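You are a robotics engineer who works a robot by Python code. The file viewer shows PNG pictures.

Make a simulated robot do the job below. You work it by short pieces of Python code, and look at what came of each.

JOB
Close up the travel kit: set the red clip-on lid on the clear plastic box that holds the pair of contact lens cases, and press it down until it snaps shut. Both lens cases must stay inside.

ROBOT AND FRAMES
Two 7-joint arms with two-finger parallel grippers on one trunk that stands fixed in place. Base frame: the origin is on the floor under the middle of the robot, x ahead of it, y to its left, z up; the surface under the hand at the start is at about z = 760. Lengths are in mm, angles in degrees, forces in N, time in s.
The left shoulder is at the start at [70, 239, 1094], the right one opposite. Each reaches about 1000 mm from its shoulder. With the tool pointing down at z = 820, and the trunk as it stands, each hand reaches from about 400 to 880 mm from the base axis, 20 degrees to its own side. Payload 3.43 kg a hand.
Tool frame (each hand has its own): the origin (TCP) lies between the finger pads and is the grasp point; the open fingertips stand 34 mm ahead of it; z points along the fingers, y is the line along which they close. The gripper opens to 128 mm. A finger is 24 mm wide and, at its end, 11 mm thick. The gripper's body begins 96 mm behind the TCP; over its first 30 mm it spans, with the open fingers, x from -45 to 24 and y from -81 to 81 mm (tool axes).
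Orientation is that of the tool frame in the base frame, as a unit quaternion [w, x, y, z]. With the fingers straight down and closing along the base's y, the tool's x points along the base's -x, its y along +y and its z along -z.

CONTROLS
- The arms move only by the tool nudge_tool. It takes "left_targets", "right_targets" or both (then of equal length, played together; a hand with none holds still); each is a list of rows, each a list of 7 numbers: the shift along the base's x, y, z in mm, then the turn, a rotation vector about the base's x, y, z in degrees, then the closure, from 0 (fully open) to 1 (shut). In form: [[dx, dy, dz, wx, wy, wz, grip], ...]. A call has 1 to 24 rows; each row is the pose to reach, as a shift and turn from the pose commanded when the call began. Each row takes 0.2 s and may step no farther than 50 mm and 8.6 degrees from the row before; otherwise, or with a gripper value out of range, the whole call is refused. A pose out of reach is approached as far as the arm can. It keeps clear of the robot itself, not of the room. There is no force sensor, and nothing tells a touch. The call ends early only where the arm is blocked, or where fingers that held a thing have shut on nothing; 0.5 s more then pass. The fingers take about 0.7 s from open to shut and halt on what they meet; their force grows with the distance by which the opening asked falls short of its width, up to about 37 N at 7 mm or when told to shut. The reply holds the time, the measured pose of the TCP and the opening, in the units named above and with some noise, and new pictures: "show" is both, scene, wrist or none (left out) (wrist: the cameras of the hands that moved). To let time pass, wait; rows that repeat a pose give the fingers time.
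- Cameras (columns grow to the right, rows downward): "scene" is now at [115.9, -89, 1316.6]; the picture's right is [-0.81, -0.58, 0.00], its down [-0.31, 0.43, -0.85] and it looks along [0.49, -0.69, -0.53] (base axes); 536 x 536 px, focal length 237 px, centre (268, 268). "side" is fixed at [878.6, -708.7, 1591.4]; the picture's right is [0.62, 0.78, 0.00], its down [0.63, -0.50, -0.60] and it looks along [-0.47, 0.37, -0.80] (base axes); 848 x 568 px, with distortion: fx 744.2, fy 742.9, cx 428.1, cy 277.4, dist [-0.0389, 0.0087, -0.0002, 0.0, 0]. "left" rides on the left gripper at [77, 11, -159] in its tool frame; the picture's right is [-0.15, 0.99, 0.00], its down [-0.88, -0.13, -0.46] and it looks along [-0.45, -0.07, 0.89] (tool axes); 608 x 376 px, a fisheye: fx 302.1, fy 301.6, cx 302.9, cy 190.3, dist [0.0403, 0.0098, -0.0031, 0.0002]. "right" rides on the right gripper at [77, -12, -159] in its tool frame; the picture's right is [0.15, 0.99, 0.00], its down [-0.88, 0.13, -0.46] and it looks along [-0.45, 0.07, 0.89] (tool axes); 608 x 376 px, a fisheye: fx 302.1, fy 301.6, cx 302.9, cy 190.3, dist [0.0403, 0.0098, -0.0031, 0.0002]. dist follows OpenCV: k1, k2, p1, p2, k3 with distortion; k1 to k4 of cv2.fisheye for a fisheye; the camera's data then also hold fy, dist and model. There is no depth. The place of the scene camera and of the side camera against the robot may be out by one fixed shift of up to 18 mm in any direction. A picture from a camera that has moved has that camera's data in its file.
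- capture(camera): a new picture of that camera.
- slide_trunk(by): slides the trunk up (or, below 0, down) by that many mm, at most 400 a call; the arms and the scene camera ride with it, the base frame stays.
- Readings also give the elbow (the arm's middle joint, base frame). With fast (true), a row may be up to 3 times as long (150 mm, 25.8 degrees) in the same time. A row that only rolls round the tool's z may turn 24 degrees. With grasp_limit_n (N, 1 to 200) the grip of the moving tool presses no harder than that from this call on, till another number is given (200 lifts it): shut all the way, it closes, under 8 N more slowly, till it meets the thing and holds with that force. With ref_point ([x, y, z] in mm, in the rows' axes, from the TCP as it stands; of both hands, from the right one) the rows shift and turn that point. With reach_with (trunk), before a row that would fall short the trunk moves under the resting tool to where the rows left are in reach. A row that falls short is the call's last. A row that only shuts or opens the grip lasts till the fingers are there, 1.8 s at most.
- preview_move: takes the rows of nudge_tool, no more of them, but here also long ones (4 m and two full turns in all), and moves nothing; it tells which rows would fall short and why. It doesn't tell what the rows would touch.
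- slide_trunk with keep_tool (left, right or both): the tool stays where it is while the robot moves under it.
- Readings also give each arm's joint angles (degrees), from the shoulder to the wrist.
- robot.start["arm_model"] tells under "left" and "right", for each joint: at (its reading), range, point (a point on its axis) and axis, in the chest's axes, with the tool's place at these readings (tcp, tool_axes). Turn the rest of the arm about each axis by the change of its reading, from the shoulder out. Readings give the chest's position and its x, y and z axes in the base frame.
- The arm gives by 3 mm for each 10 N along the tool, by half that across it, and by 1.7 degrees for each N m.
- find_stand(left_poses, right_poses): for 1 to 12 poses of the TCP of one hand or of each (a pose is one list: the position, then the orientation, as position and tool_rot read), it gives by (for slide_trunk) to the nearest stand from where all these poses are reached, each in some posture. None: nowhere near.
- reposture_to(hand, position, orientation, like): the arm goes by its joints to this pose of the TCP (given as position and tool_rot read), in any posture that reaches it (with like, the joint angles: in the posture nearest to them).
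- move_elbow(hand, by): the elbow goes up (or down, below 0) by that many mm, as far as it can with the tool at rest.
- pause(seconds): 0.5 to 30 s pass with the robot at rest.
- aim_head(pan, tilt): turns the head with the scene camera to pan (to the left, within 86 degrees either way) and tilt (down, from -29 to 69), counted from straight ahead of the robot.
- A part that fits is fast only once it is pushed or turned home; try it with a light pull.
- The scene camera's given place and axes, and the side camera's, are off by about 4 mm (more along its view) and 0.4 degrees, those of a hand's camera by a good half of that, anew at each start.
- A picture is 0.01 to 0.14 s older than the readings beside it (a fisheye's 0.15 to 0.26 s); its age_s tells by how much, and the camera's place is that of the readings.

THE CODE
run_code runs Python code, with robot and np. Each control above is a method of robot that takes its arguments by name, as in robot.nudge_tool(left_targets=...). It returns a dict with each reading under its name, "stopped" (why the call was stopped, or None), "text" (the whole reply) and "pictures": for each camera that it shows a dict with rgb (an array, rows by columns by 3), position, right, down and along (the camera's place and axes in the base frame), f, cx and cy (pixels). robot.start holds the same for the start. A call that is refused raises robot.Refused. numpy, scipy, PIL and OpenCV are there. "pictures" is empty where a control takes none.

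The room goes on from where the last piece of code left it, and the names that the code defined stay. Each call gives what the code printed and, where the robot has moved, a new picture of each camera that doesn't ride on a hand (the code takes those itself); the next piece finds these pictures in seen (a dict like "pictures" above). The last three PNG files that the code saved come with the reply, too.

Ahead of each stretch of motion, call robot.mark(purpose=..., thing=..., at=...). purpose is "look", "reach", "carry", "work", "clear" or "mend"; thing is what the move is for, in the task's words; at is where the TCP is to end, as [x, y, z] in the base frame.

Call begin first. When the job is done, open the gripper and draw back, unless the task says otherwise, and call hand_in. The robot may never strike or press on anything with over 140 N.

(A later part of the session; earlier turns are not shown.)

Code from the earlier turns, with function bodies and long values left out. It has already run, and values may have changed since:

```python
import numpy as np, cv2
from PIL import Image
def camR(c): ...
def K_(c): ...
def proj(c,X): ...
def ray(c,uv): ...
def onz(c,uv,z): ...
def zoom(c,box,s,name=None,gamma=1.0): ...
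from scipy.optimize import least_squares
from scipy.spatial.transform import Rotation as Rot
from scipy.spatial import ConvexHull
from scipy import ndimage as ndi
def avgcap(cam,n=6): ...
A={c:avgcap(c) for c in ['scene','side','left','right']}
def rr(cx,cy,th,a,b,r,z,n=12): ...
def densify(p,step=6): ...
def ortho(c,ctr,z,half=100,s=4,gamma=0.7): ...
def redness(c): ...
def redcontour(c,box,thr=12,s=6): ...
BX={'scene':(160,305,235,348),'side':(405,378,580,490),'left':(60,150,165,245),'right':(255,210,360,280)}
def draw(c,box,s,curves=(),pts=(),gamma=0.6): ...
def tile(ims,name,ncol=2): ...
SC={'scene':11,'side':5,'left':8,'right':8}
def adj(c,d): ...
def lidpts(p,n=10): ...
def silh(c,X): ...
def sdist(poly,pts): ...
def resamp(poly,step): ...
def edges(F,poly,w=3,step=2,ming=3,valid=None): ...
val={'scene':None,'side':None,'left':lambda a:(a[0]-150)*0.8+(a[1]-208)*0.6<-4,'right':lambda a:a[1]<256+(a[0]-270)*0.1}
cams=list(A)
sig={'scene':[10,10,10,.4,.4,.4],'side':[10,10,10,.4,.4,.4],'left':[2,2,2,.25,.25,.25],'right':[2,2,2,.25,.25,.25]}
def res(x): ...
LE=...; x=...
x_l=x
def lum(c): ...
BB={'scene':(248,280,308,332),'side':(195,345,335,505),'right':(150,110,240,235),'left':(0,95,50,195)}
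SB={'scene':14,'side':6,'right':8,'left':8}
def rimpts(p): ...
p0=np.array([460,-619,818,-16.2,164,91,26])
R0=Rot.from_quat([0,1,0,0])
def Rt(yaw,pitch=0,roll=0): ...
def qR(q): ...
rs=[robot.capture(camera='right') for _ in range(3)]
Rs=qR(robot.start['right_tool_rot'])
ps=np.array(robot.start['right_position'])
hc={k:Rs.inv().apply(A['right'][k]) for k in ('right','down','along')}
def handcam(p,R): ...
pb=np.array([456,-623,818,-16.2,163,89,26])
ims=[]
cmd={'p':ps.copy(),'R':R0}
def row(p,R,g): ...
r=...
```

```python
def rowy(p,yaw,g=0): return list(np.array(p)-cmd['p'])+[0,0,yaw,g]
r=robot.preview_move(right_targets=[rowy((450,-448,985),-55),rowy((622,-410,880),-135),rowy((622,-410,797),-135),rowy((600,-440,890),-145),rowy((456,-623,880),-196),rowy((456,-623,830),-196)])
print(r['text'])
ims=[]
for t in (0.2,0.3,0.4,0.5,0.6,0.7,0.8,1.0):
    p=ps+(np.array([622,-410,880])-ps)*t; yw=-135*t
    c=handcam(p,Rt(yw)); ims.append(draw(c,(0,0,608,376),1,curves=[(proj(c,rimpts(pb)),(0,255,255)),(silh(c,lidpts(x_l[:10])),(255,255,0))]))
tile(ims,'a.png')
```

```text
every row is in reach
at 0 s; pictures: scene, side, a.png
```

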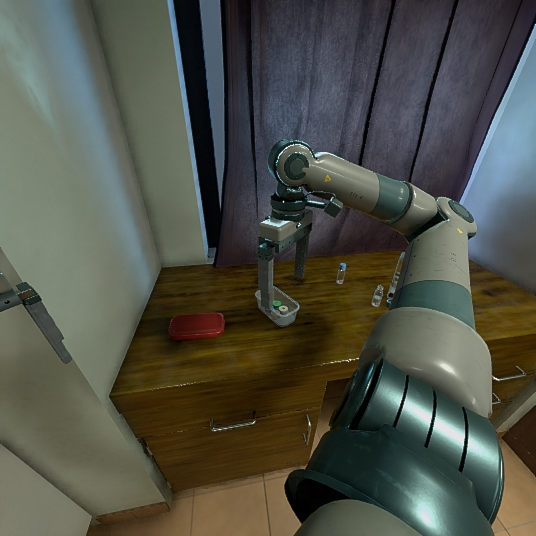

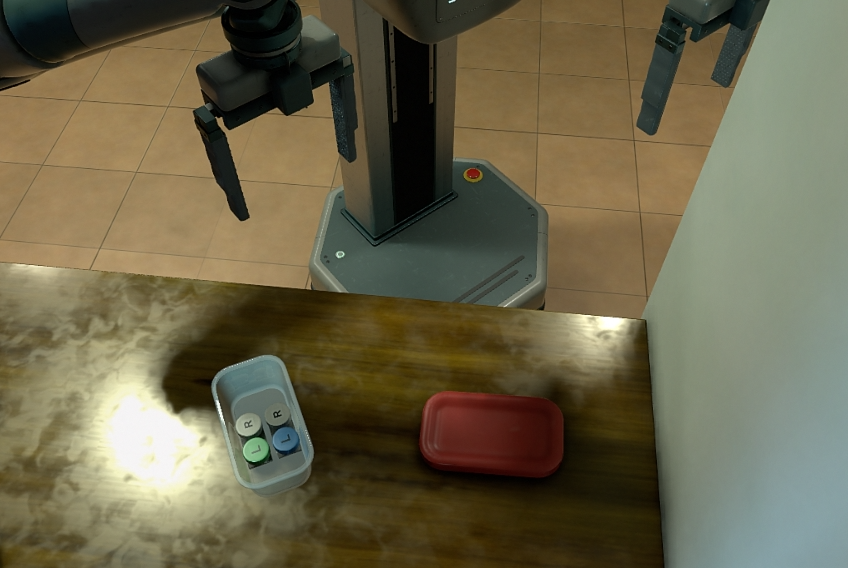

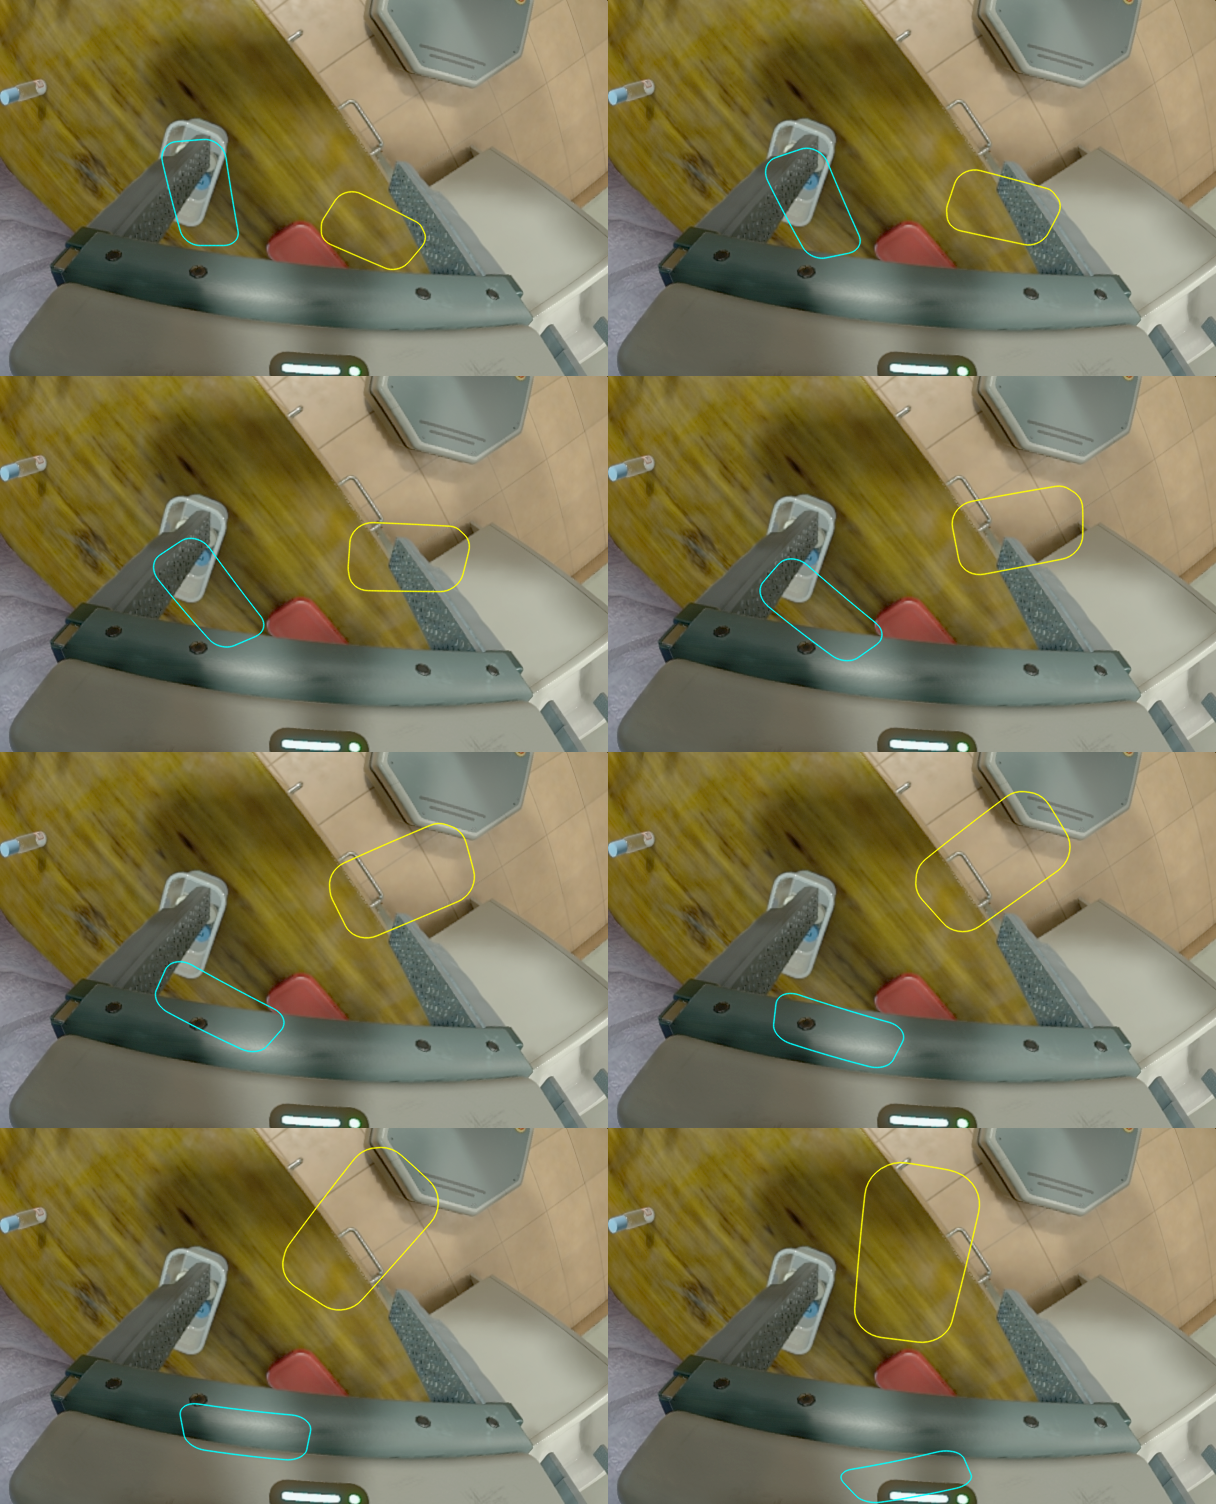

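```python
ims=[]
for p,yw in [((465,-480,975),-62),((480,-480,980),-75),((495,-475,980),-82),((490,-490,985),-80)]:
    c=handcam(p,Rt(yw)); ims.append(draw(c,(0,0,608,376),1,curves=[(proj(c,rimpts(pb)),(0,255,255)),(silh(c,lidpts(x_l[:10])),(255,255,0))]))
tile(ims,'a.png')
```

```text
at 0 s; pictures: a.png
```

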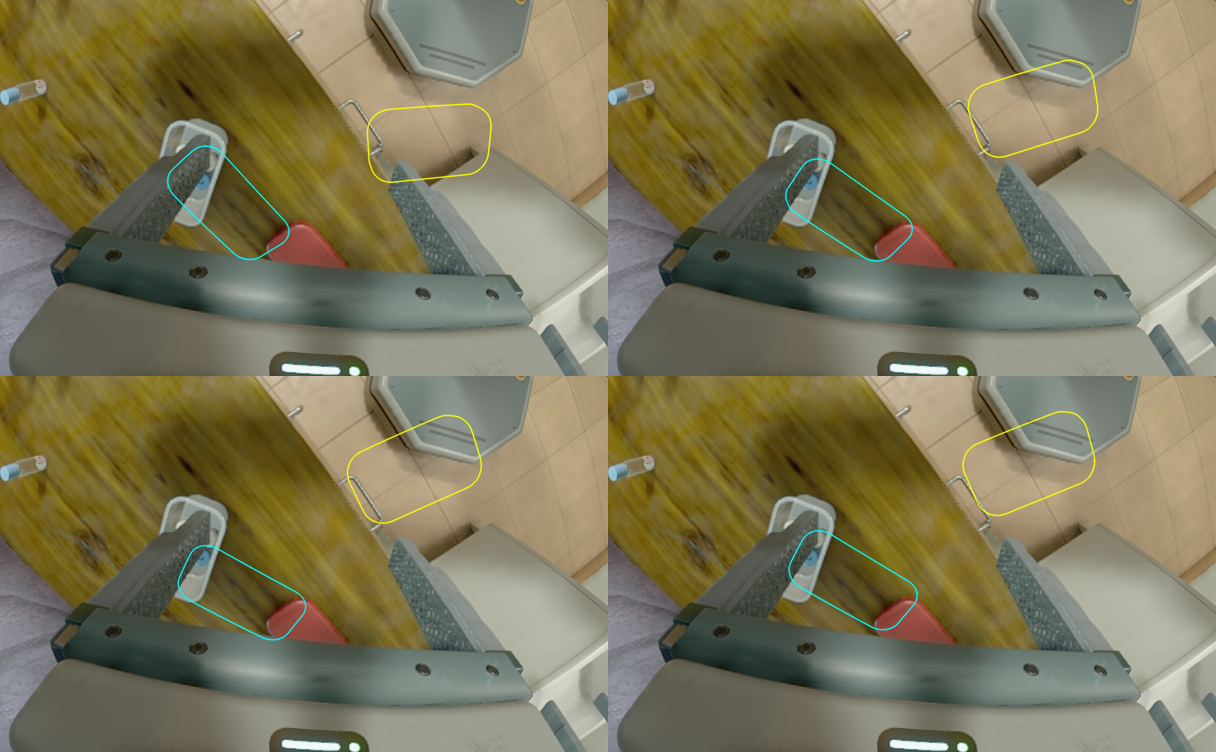

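```python
cmd={'p':ps.copy(),'R':R0,'e':np.zeros(3),'g':0.0}
log=[]
def send(poses,**kw):
    rows=[[float(v) for v in row(p,Rt(*e),g)] for p,e,g in poses]
    r=robot.nudge_tool(right_targets=rows,**kw)
    p,e,g=poses[-1]; cmd.update(p=np.array(p,float),R=Rt(*e),e=np.array(e,float),g=g)
    Rm=qR(r['right_tool_rot'])
    print('stopped',r['stopped'],'t',r['time_s'],'cmd',cmd['p'].round(1),cmd['e'].round(1),'got',r['right_position'],(Rm*R0.inv()).as_euler('ZYX',degrees=True).round(2),'gap',r['right_finger_gap'],'\n q',r['right_joint angles'],'elbow',r['right_elbow'],'chest',r['chest position'])
    log.append(r); return r
def line(p,e,g=None,n=None,vs=40,ws=8.2):
    p=np.array(p,float); e=np.array(e,float); g=cmd['g'] if g is None else g
    n=n or int(np.ceil(max(np.linalg.norm(p-cmd['p'])/vs,np.linalg.norm(e-cmd['e'])/ws,1)))
    return [(cmd['p']+(p-cmd['p'])*t,cmd['e']+(e-cmd['e'])*t,cmd['g']+(g-cmd['g'])*t) for t in np.arange(1,n+1)/n]
robot.mark(purpose='reach',thing='red clip-on lid',at=[622,-410,797])
r=send(line((492,-474,980),(-80,0,0)))
B={c:avgcap(c) for c in ['scene','side','left','right']}
zoom(B['right'],(130,20,530,300),4,'a.png',0.7)
```

```text
stopped None t 3.4 cmd [ 492. -474.  980.] [-80.   0.   0.] got [491.8, -472.8, 983.0] [-79.93  -0.06  -0.25] gap 128.1 
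 q [-22.2, 121.1, 19.0, 110.8, -64.9, 74.8, -71.5] elbow [183.7, -601.7, 1294.8] chest [3.6, -2.6, 1094.8]
at 3 s; pictures: scene, side, a.png
```

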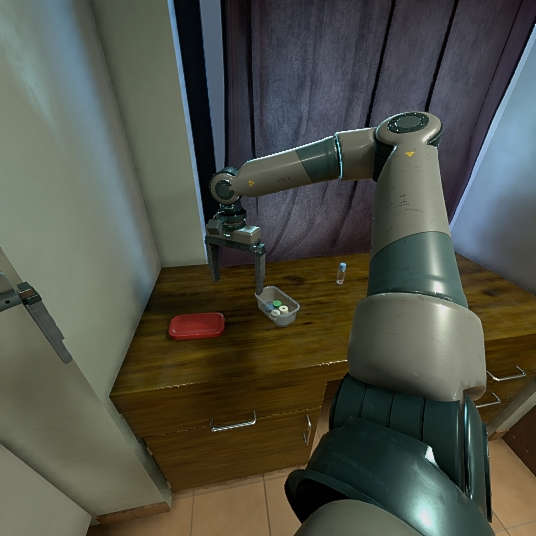

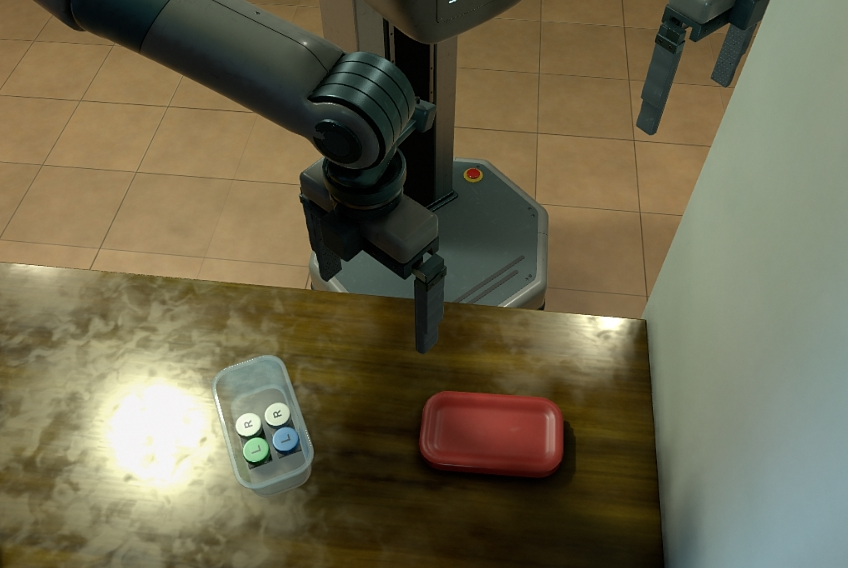

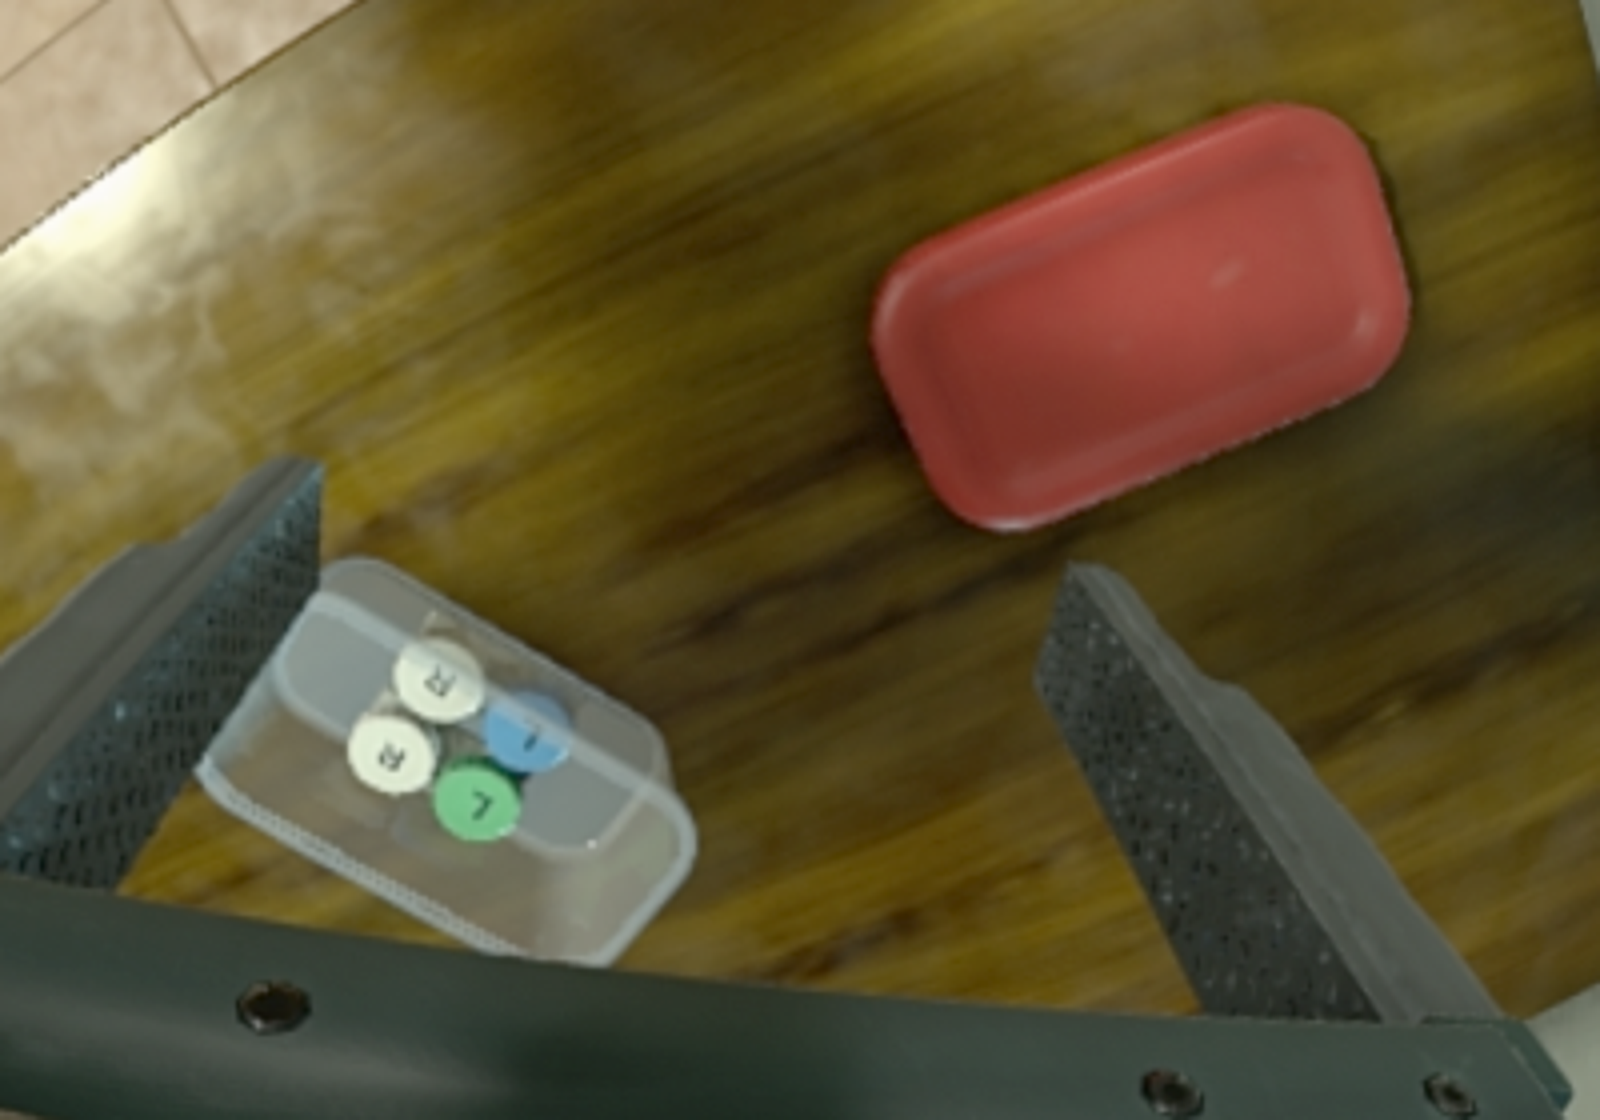

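```python
B['right']['Rtool']=qR(r['right_tool_rot']); A['right']['Rtool']=Rs
print(B['right']['position'],handcam(r['right_position'],B['right']['Rtool'])['position'],B['scene']['position'])
# static mask of the right gripper in its camera (open)
def gripmask(polys):
    m=np.zeros((376,608),np.uint8)
    for p in polys: cv2.fillPoly(m,[np.array(p,np.int32)],1)
    return cv2.dilate(m,np.ones((7,7),np.uint8))
BODY=[(0,376),(0,330),(50,265),(78,227),(160,243),(270,261),(430,274),(520,276),(545,320),(608,376)]
GM=gripmask([BODY,[(85,230),(140,175),(163,156),(175,154),(200,133),(211,135),(211,168),(160,244)],[(397,160),(410,163),(432,188),(442,192),(508,277),(430,275),(388,191)]])
gv=lambda a:GM[int(round(a[1])),int(round(a[0]))]==0
V={'sceneA':A['scene'],'sceneB':B['scene'],'sideA':A['side'],'sideB':B['side'],'left':A['left'],'rA':A['right'],'rB':B['right']}
for k in V: V[k]['kind']='right' if k[0]=='r' else k.rstrip('AB'); V[k]['valid']=gv if k[0]=='r' else None
V['left']['valid']=val['left']
V['sceneA']['valid']=lambda a:not(259<a[0]<275 and a[1]<310)
V['sceneB']['valid']=lambda a:not(252<a[0]<268 and a[1]<296)
def ridge(F,poly,w=3,step=2,minc=2,valid=None,sg=1.0):
    q,n=resamp(poly,step); t=np.arange(-w,w+.01,.1); out=[]
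    Fc=ndi.spline_filter(ndi.gaussian_filter(F,sg),3)
    for a,b in zip(q,n):
        if a[0]<w+1 or a[1]<w+1 or a[0]>F.shape[1]-w-2 or a[1]>F.shape[0]-w-2: continue
        if valid is not None and not valid(a): continue
        s=a+t[:,None]*b; v=ndi.map_coordinates(Fc,[s[:,1],s[:,0]],order=3,prefilter=False); g=-np.gradient(np.gradient(v,.1),.1)
        i=g.argmax()
        if g[i]>minc and 2<i<len(t)-3: out.append(s[i])
    return np.array(out)
# parameters
prm={'lid':x_l[:10].copy(),'box':pb.astype(float),'zt':np.array([760.]),'scene':x_l[10:16].copy(),'side':x_l[16:22].copy(),'left':np.zeros(6),'right':np.zeros(6)}
sig={'scene':[10,10,10,.4,.4,.4],'side':[10,10,10,.4,.4,.4],'left':[3,3,3,.35,.35,.35],'right':[2.3,2.3,2.3,.25,.25,.25]}
def cam(k,P=None):
    P=P or prm; c=V[k]; d=P[c['kind']]
    if c['kind']=='right': d=np.r_[c['Rtool'].apply(d[:3]),c['Rtool'].apply(d[3:])]
    if 'v_'+k in P: d=d+P['v_'+k]
    return adj(c,d)
for k in ('rA','rB'): prm['v_'+k]=np.zeros(6); sig['v_'+k]=[.6,.6,.6,.12,.12,.12]
def blueF(c):
    a=c['rgbf']; return a[...,2]
def rimF(k):
    a=V[k]['rgbf']
    return a[...,2]
def solve(fn,keys,nf=15):
    x0=np.concatenate([prm[k] for k in keys]); idx=np.cumsum([0]+[len(prm[k]) for k in keys])
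    def un(x):
        P=dict(prm); P.update({k:x[idx[i]:idx[i+1]] for i,k in enumerate(keys)}); return P
    def f(x):
        P=un(x); o=np.concatenate(fn(P)); o=np.sign(o)*np.sqrt(np.log1p(o*o))*0.6
        return np.concatenate([o]+[P[k]/sig[k] for k in keys if k in sig])
    s=least_squares(f,x0,x_scale='jac',max_nfev=nf,diff_step=None); prm.update(un(s.x))
    sd=np.sqrt(np.diag(np.linalg.pinv(s.jac.T@s.jac)))
    for i,k in enumerate(keys): print(k,prm[k].round(2),'+-',sd[idx[i]:idx[i+1]].round(1))
    print('cost',s.cost)
lidviews=list(V); boxviews=['sceneA','sceneB','sideA','sideB','rA','rB']
def getedges(w=3):
    global LE,BE
    LE={k:edges(redness(V[k]),silh(cam(k),lidpts(prm['lid'])),w=w,step=3,valid=V[k]['valid']) for k in lidviews}
    BE={k:edges(rimF(k),proj(cam(k),rimpts(prm['box'])),w=w*(0.6 if k[:2]=='sc' else 1),step=3,ming=5,valid=V[k]['valid']) for k in boxviews}
def resid(P):
    o=[]; X=lidpts(P['lid']); Y=rimpts(P['box'])
    for k in LE: o.append(sdist(silh(cam(k,P),X),LE[k])/0.5)
    for k in BE: o.append((sdist(proj(cam(k,P),Y),BE[k]))/0.4)
    return o
import time; t0=time.time()
for w in (3.5,2):
    getedges(w); solve(resid,['lid','box','scene','side','left','right','v_rA','v_rB'],8); print(time.time()-t0)
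def autobox(uv,m=8): return tuple(int(v) for v in np.r_[uv.min(0)-m,uv.max(0)+m])
def showfit(ks,what,name,size=560,ncol=3):
    ims=[]
    for k in ks:
        uv=proj(cam(k),rimpts(prm['box'])) if what=='box' else silh(cam(k),lidpts(prm['lid']))
        b=autobox(uv); s=max(1,size//max(b[2]-b[0],b[3]-b[1])); E=(BE if what=='box' else LE).get(k)
        ims.append(draw(V[k],b,s,curves=[(uv,(255,0,0) if what=='box' else (0,255,255))],pts=[(E,(0,255,0))] if E is not None else [],gamma=.7))
    tile(ims,name,ncol)
showfit(boxviews,'box','a.png'); showfit(lidviews,'lid','b.png')
zoom(B['side'],(400,365,610,505),7,'c.png',0.45)
```

```text
[ 468.8 -398.1 1140.1] [ 467.15217579 -399.62261059 1141.8963953 ] [ 116.4  -88.7 1316.6]
lid [ 622.76 -409.8   781.22   44.95    1.46   -3.67  169.67   96.68   29.59   17.78] +- [1.9 1.4 3.6 0.2 0.4 0.3 1.2 0.9 0.5 1. ]
box [ 457.76 -621.05  817.18  -16.2   163.17   90.93   27.04] +- [1.1 1.3 3.3 0.3 1.1 0.7 0.5]
scene [-3.33 -2.94 18.19 -0.01 -0.03  0.22] +- [4.3 4.7 4.3 0.3 0.3 0.3]
side [-1.81 -0.69  8.58  0.12  0.02  0.12] +- [4.4 4.5 4.4 0.3 0.3 0.2]
left [ 0.07 -0.32 -1.09  0.18  0.08 -0.01] +- [2.4 2.7 2.7 0.3 0.3 0.3]
right [-1.97  0.66  0.78 -0.14  0.12  0.09] +- [1.4 1.5 2.1 0.2 0.2 0.2]
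v_rA [ 0.06  0.11  0.05 -0.01 -0.02 -0.02] +- [0.6 0.6 0.6 0.1 0.1 0.1]
v_rB [-0.05 -0.08 -0.1   0.06 -0.03 -0.  ] +- [0.6 0.6 0.6 0.1 0.1 0.1]
cost 54.07035736330862
5.770846605300903
lid [ 623.52 -409.43  781.31   44.85    1.43   -3.66  170.03   96.79   29.69   17.76] +- [1.8 1.4 3.6 0.2 0.4 0.3 1.2 0.9 0.5 1. ]
box [ 457.78 -620.24  817.34  -16.18  163.44   89.56   25.73] +- [1.1 1.3 3.3 0.2 1.1 0.6 0.4]
scene [-3.87 -3.03 18.28  0.08 -0.14  0.2 ] +- [4.3 4.7 4.4 0.3 0.3 0.3]
side [-1.09  4.32 12.27 -0.23 -0.02  0.12] +- [4.4 4.2 4.3 0.3 0.3 0.2]
left [ 0.24 -0.12 -1.01  0.19  0.05  0.01] +- [2.4 2.7 2.6 0.3 0.3 0.3]
right [-1.9  -0.21  1.02 -0.35  0.1   0.14] +- [1.5 1.5 2.1 0.2 0.2 0.2]
v_rA [ 0.08  0.06 -0.05  0.02 -0.07 -0.05] +- [0.6 0.6 0.6 0.1 0.1 0.1]
v_rB [-0.07 -0.06 -0.02  0.1  -0.05  0.02] +- [0.6 0.6 0.6 0.1 0.1 0.1]
cost 62.22542217790491
11.696411371231079
at 3 s; pictures: a.png, b.png, c.png
```

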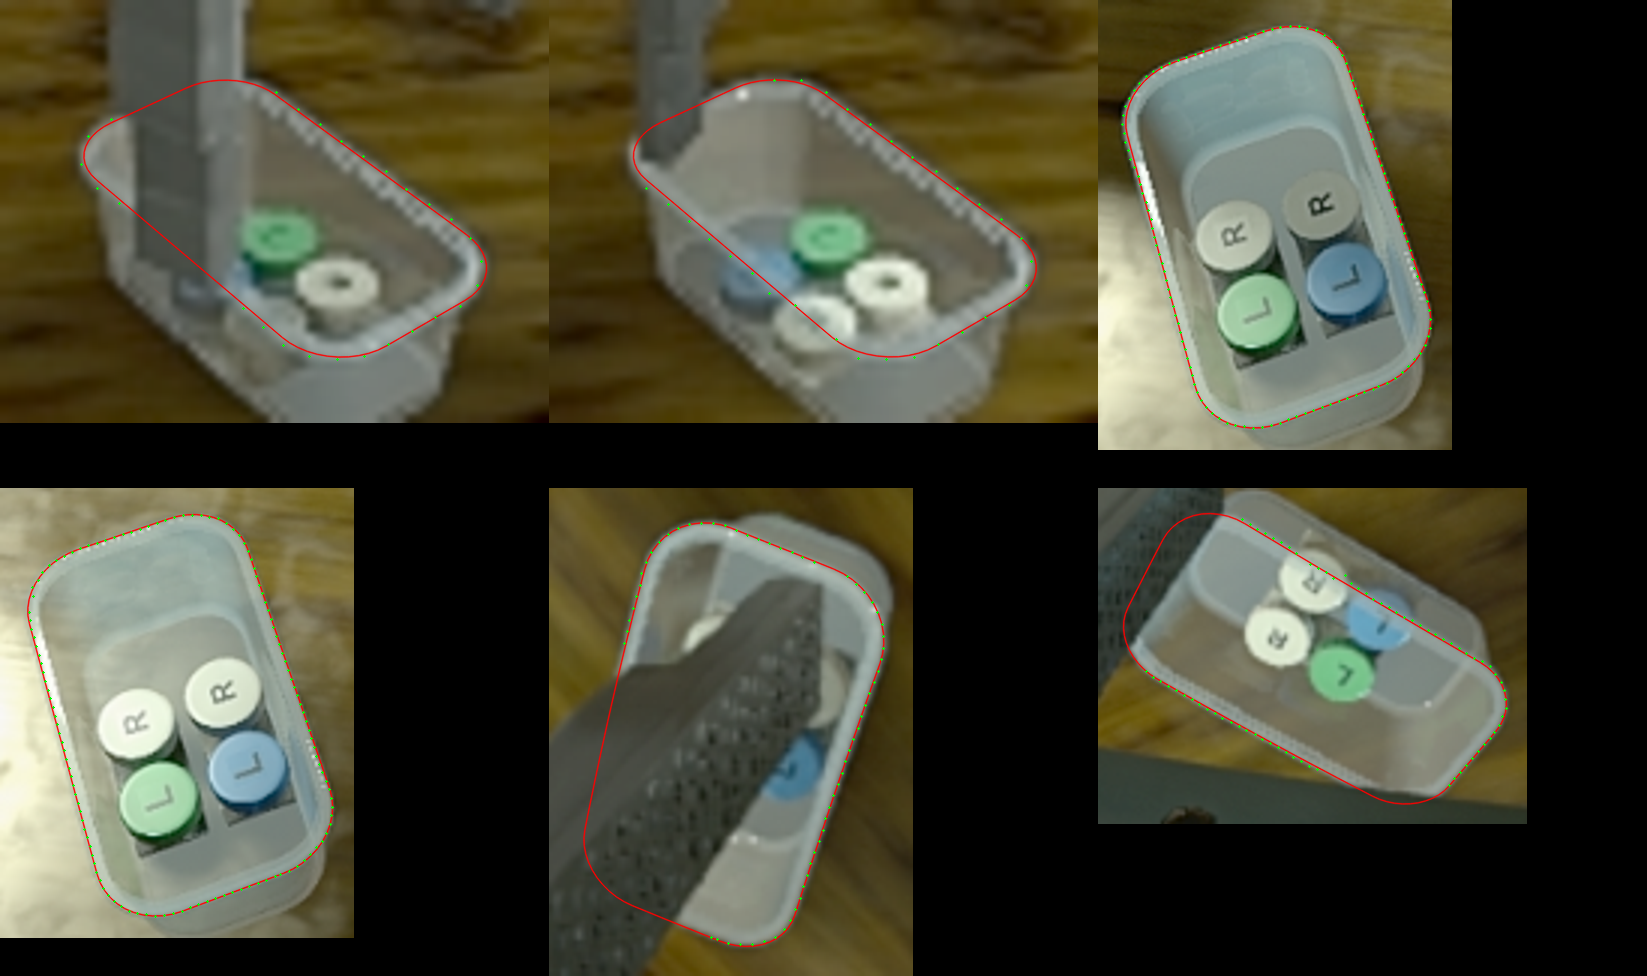

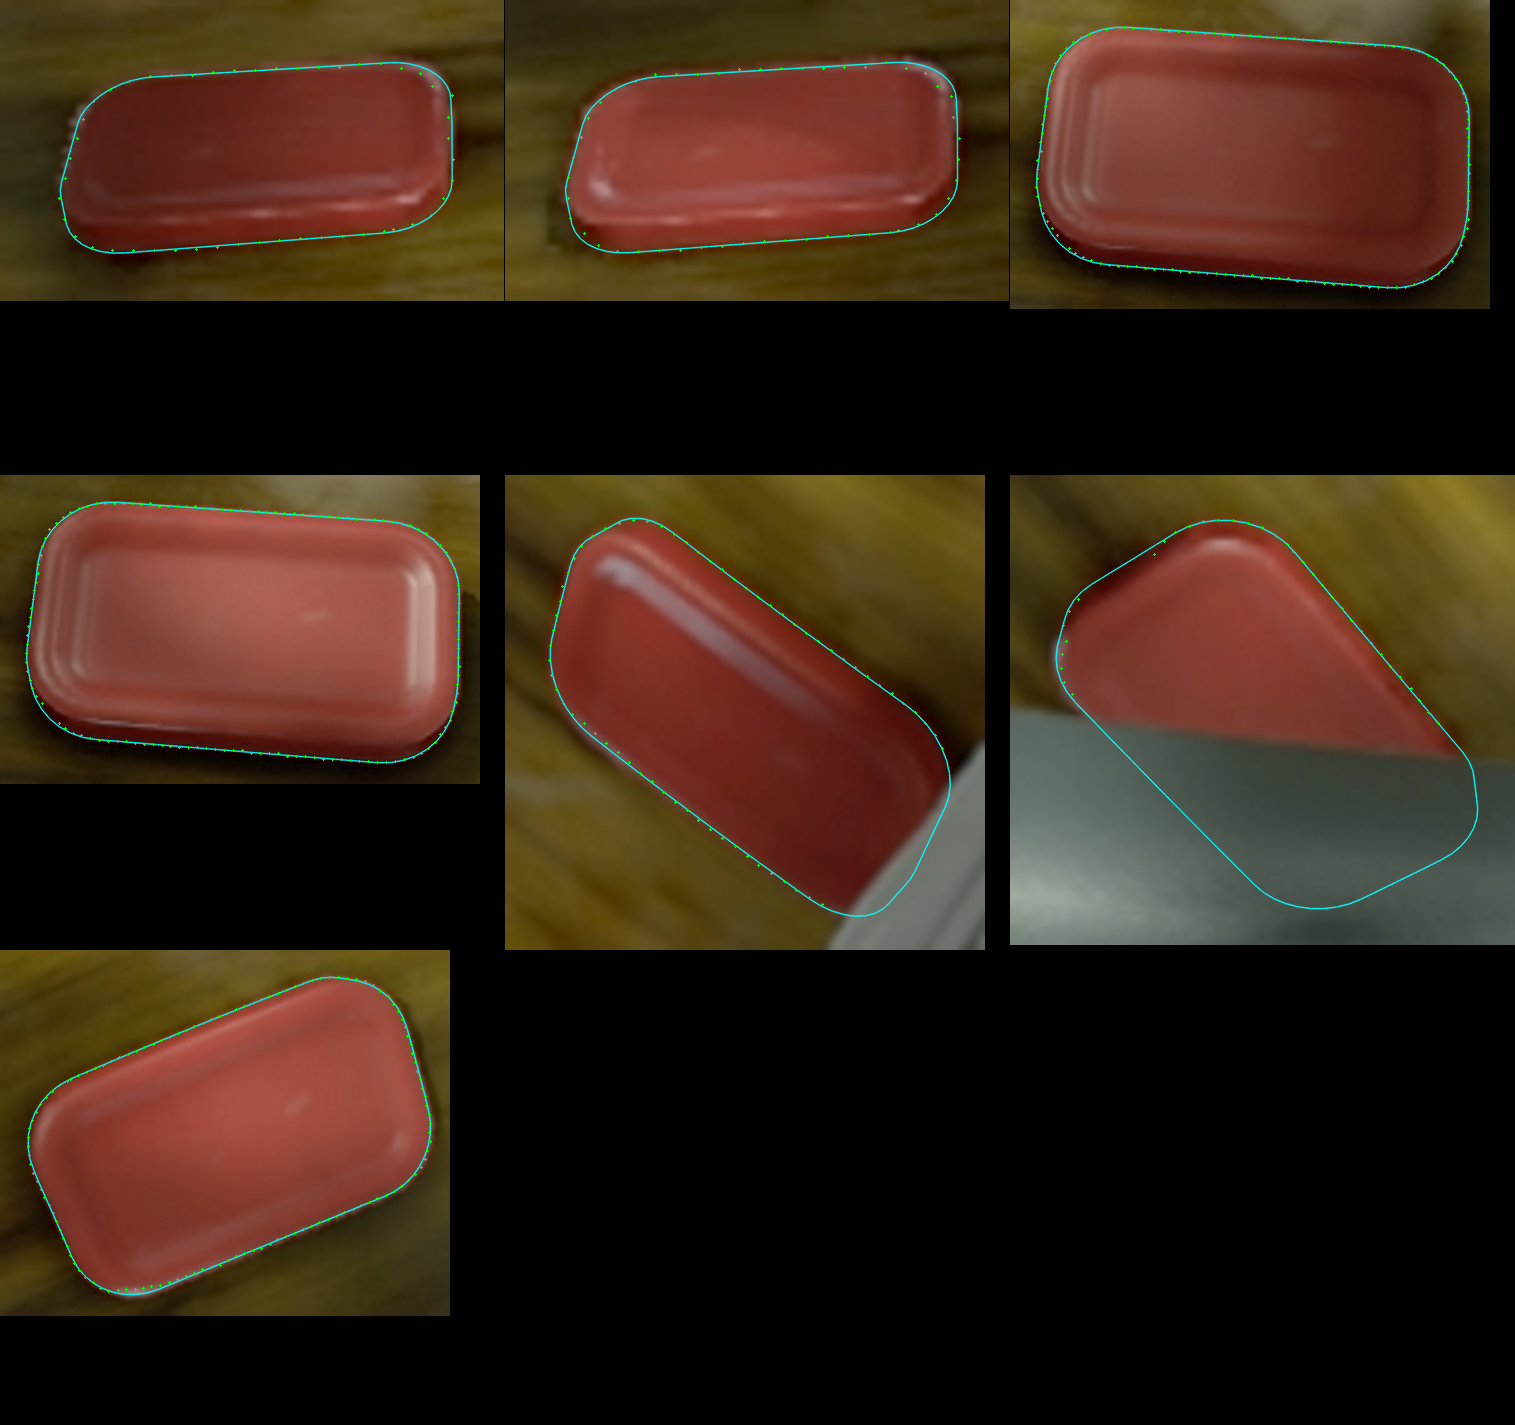

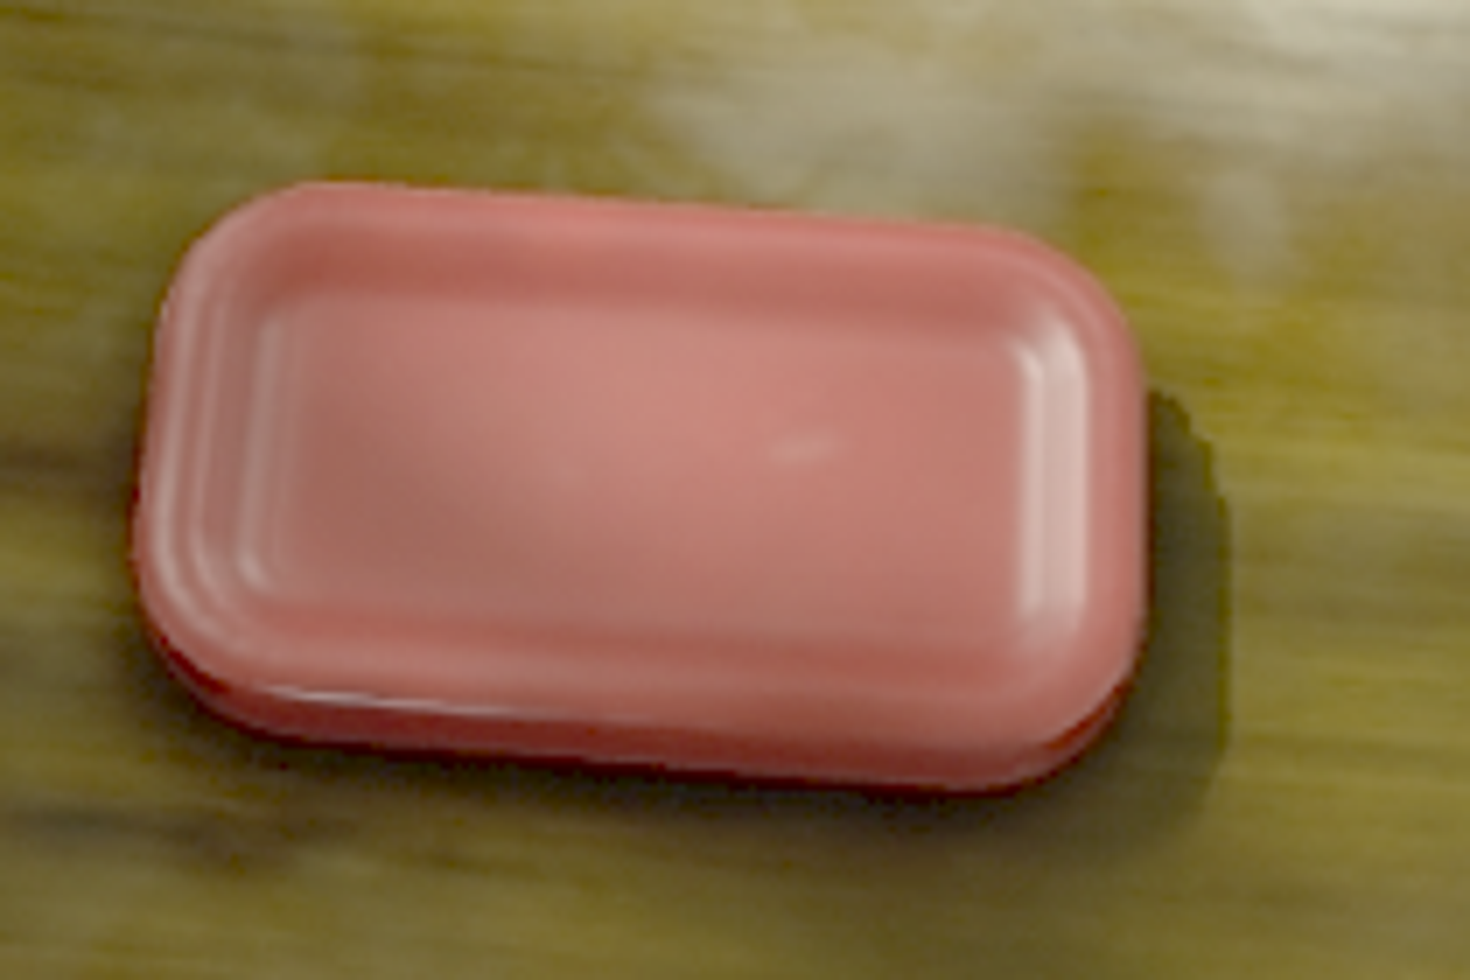

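```python
q=robot.capture(camera='right'); print(q['text'],q['pictures']['right']['position'],q['pictures']['right']['along'],B['right']['along'])
robot.mark(purpose='reach',thing='red clip-on lid',at=[623,-410,799])
# hand frame is the lid's frame turned by 180 deg, so the pitch changes sign
r=send(line((620.5,-412.5,850),(-135.1,3.6,0)),show='wrist')
print(r['pictures']['right']['position'])
C={c:avgcap(c) for c in ['scene','side','left','right']}
print(C['right']['position'],handcam(r['right_position'],qR(r['right_tool_rot']))['position'])
zoom(C['right'],(130,0,530,300),4,'a.png',0.7)
```

```text
taken [ 468.8 -398.1 1140.1] [ 0.1424 -0.432  -0.8906] [ 0.1424 -0.432  -0.8906]
stopped None t 5.3 cmd [ 620.5 -412.5  850. ] [-135.1    3.6    0. ] got [617.7, -410.2, 852.2] [-135.19    3.53   -0.15] gap 128.1 
 q [-49.8, 138.9, 20.8, 96.2, -56.1, 48.8, -20.7] elbow [342.7, -513.9, 1284.3] chest [4.3, -1.5, 1093.2]
[ 658.5 -356.6 1015. ]
[ 658.5 -356.6 1015. ] [ 656.42296267 -355.17940897 1015.55169643]
at 5 s; pictures: scene, side, a.png
```

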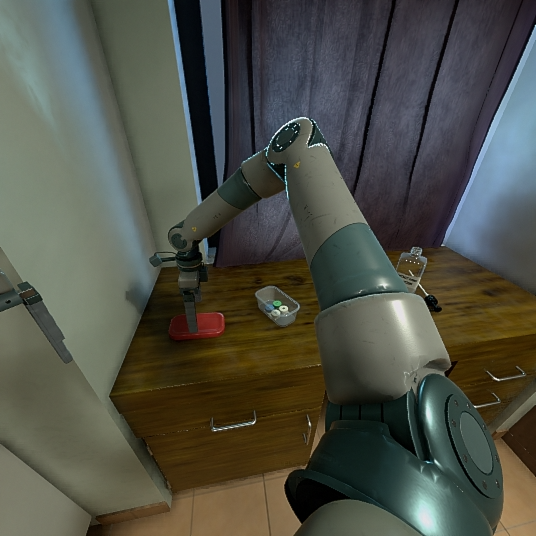

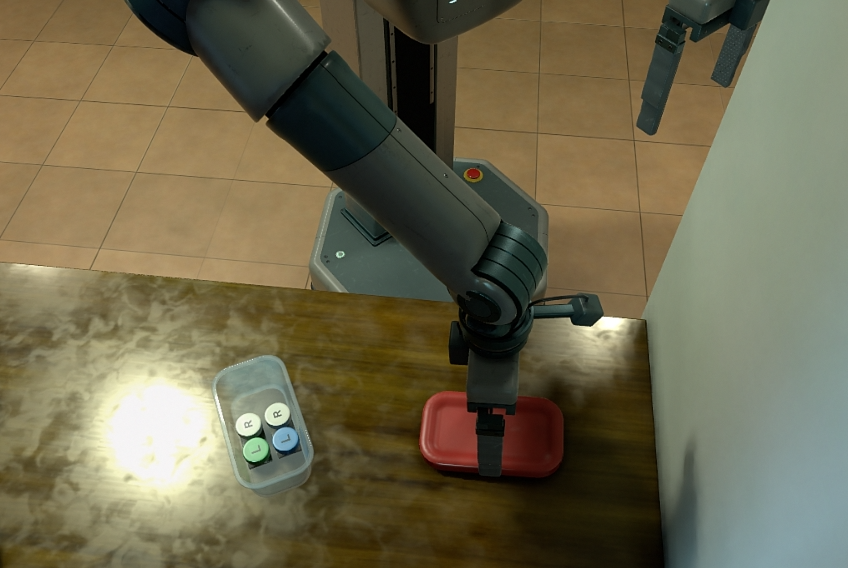

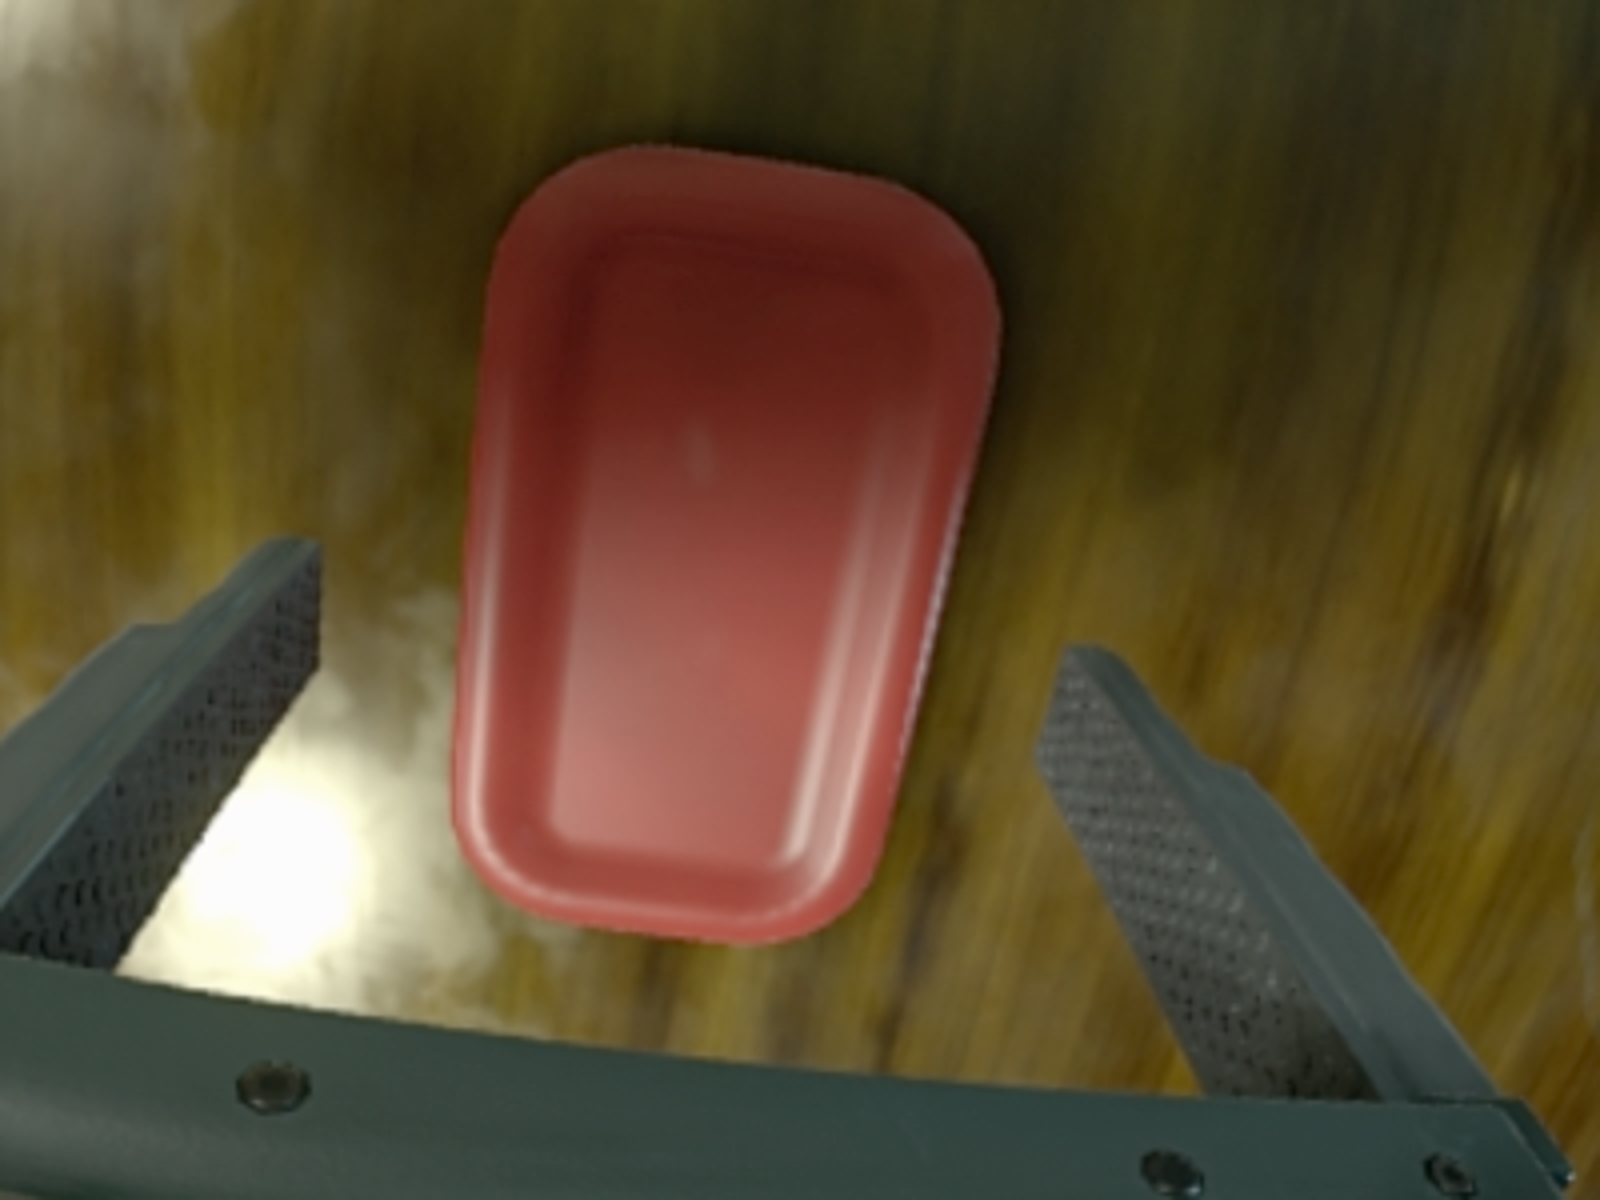

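```python
C['right']['Rtool']=qR(r['right_tool_rot']); rC=r
V['rC']=C['right']; V['rC'].update(kind='right',valid=gv); prm['v_rC']=np.zeros(6); sig['v_rC']=sig['v_rA']
V['sceneC']=C['scene']; V['sceneC'].update(kind='scene',valid=None)
print(A['scene']['position'],C['scene']['position'],A['scene']['along'],C['scene']['along'],A['left']['position'],C['left']['position'])
for k in ('sceneB','sceneC'): prm['v_'+k]=np.zeros(6); sig['v_'+k]=[.7,.7,.7,.05,.05,.05]
lidviews=['sceneA','sceneB','sideB','left','rA','rB','rC']; boxviews=['sceneB','sceneC','sideA','sideB','rA','rB']
getedges(4); keys=['lid','box','scene','side','left','right','v_rA','v_rB','v_rC','v_sceneB','v_sceneC']
solve(resid,keys,6)
# table grain
ctr=(560,-500); half=330
def orthof(k,z):
    c=cam(k); g=np.arange(2*half)+.5-half; X,Y=np.meshgrid(ctr[0]+g,ctr[1]-g)
    W=np.c_[X.ravel(),Y.ravel(),np.full(X.size,z)]
    uv=proj(c,W).reshape(X.shape+(2,)).astype(np.float32)
    im=cv2.remap(c['rgbf'].astype(np.float32),uv[...,0],uv[...,1],cv2.INTER_CUBIC)
    m=(im[...,2]<0.62*im[...,1])&(im[...,0]<1.75*im[...,1])&(im[...,1]>6)&((X-Y)>790)&((X+Y)<480)
    m=ndi.binary_closing(m,iterations=3)
    if V[k]['kind']=='right': m&=cv2.remap(GM,uv[...,0],uv[...,1],cv2.INTER_NEAREST,borderValue=1)==0
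    m=ndi.binary_erosion(m,iterations=6)
    L=np.log(np.maximum(im[...,0]+im[...,1],1)+8); mf=m.astype(float)
    hp=ndi.gaussian_filter(L,1.2)-ndi.gaussian_filter(L*mf,7)/(ndi.gaussian_filter(mf,7)+1e-6)
    return (hp*mf).astype(np.float32),m
tv=['rA','rB','rC','left','sceneB','sideB']
O={k:orthof(k,760) for k in tv}
tile([np.repeat(np.clip(128+O[k][0]*700,0,255).astype(np.uint8)[...,None],3,2) for k in tv],'a.png',3)
M=[]; h=24; w=7
for i,a in enumerate(tv):
  for b in tv[i+1:]:
    n=0
    for yy in range(h+w,2*half-h-w,24):
      for xx in range(h+w,2*half-h-w,24):
        if not(O[a][1][yy-h:yy+h,xx-h:xx+h].all() and O[b][1][yy-h-3:yy+h+3,xx-h-3:xx+h+3].all()): continue
        cc=cv2.matchTemplate(O[b][0][yy-h-w:yy+h+w,xx-h-w:xx+h+w],O[a][0][yy-h:yy+h,xx-h:xx+h],cv2.TM_CCOEFF_NORMED)
        j,k_=np.unravel_index(cc.argmax(),cc.shape)
        if cc.max()<0.85 or not(1<j<2*w-1 and 1<k_<2*w-1): continue
        gy,gx=np.mgrid[-1:2,-1:2]; co=np.linalg.lstsq(np.c_[np.ones(9),gx.ravel(),gy.ravel(),gx.ravel()**2,(gx*gy).ravel(),gy.ravel()**2],cc[j-1:j+2,k_-1:k_+2].ravel(),rcond=None)[0]
        H=-np.array([[2*co[3],co[4]],[co[4],2*co[5]]]); ev,U=np.linalg.eigh(H)
        if ev.min()<=0.002: continue
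        d=np.linalg.solve(H,co[1:3])
        if np.abs(d).max()>1.5: continue
        d=d+[k_-w,j-w]; Xa=np.array([ctr[0]+xx-half,ctr[1]-(yy-half),760]); Xb=Xa+[d[0],-d[1],0]
        Wt=(np.sqrt(ev/max(1-cc.max(),.03))[:,None]*U.T)@np.diag([1,-1])*2.0
        M.append((a,b,proj(cam(a),Xa)[0],proj(cam(b),Xb)[0],Wt,d)); n+=1
    if n: print(a,b,n,np.median([m[5] for m in M[-n:]],0).round(1))
```

```text
[ 115.9  -89.  1316.6] [ 117.2  -88.5 1316.5] [ 0.4935 -0.6919 -0.5271] [ 0.4927 -0.6922 -0.5273] [ 443.8  -19.2 1203.2] [ 444.7  -20.4 1205.3]
lid [ 621.88 -410.45  781.26   44.89    1.01   -3.66  169.6    96.92   30.     17.11] +- [1.  0.9 2.7 0.2 0.4 0.3 0.8 0.6 0.4 0.8]
box [ 456.56 -620.87  817.82  -16.1   162.99   89.38   25.65] +- [0.8 0.9 2.6 0.2 0.8 0.4 0.4]
scene [-3.55 -4.02 17.15  0.04 -0.09  0.15] +- [4.1 4.2 4.2 0.3 0.3 0.3]
side [-3.06  5.77 10.99 -0.36 -0.    0.14] +- [3.9 4.  3.5 0.2 0.2 0.2]
left [-0.27 -0.6  -1.02  0.15  0.09 -0.06] +- [2.3 2.5 2.6 0.2 0.3 0.3]
right [-1.53 -0.7   1.15 -0.23  0.1   0.17] +- [1.3 1.2 2.1 0.2 0.2 0.2]
v_rA [-0.03  0.18 -0.14  0.05 -0.01 -0.01] +- [0.6 0.6 0.6 0.1 0.1 0.1]
v_rB [-0.05 -0.43 -0.12  0.   -0.05 -0.01] +- [0.5 0.5 0.5 0.1 0.1 0.1]
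v_rC [ 0.11  0.27  0.2   0.06  0.   -0.02] +- [0.6 0.6 0.5 0.1 0.1 0.1]
v_sceneB [ 0.02 -0.01  0.09 -0.   -0.    0.  ] +- [0.6 0.6 0.6 0.  0.  0. ]
v_sceneC [-0.09 -0.08 -0.09  0.    0.01 -0.01] +- [0.6 0.7 0.6 0.  0.  0. ]
cost 85.38021892362522
rA rB 27 [ 0.7 -0.4]
rA rC 1 [ 1.4 -0.6]
rA left 47 [ 1.1 -1.2]
rA sceneB 69 [ 1.4 -0.8]
rA sideB 20 [ 0.9 -0.1]
rB rC 14 [-1.5  1.5]
rB left 35 [ 0.2 -0.7]
rB sceneB 39 [ 0.4 -0.1]
rB sideB 27 [-0.4  0.3]
rC left 9 [ 0.4 -0.6]
rC sceneB 15 [ 1.3 -2. ]
rC sideB 1 [ 0.7 -0.9]
left sceneB 72 [0.5 0.2]
left sideB 17 [-0.2  1. ]
sceneB sideB 11 [-0.8  0.2]
at 5 s; pictures: a.png
```

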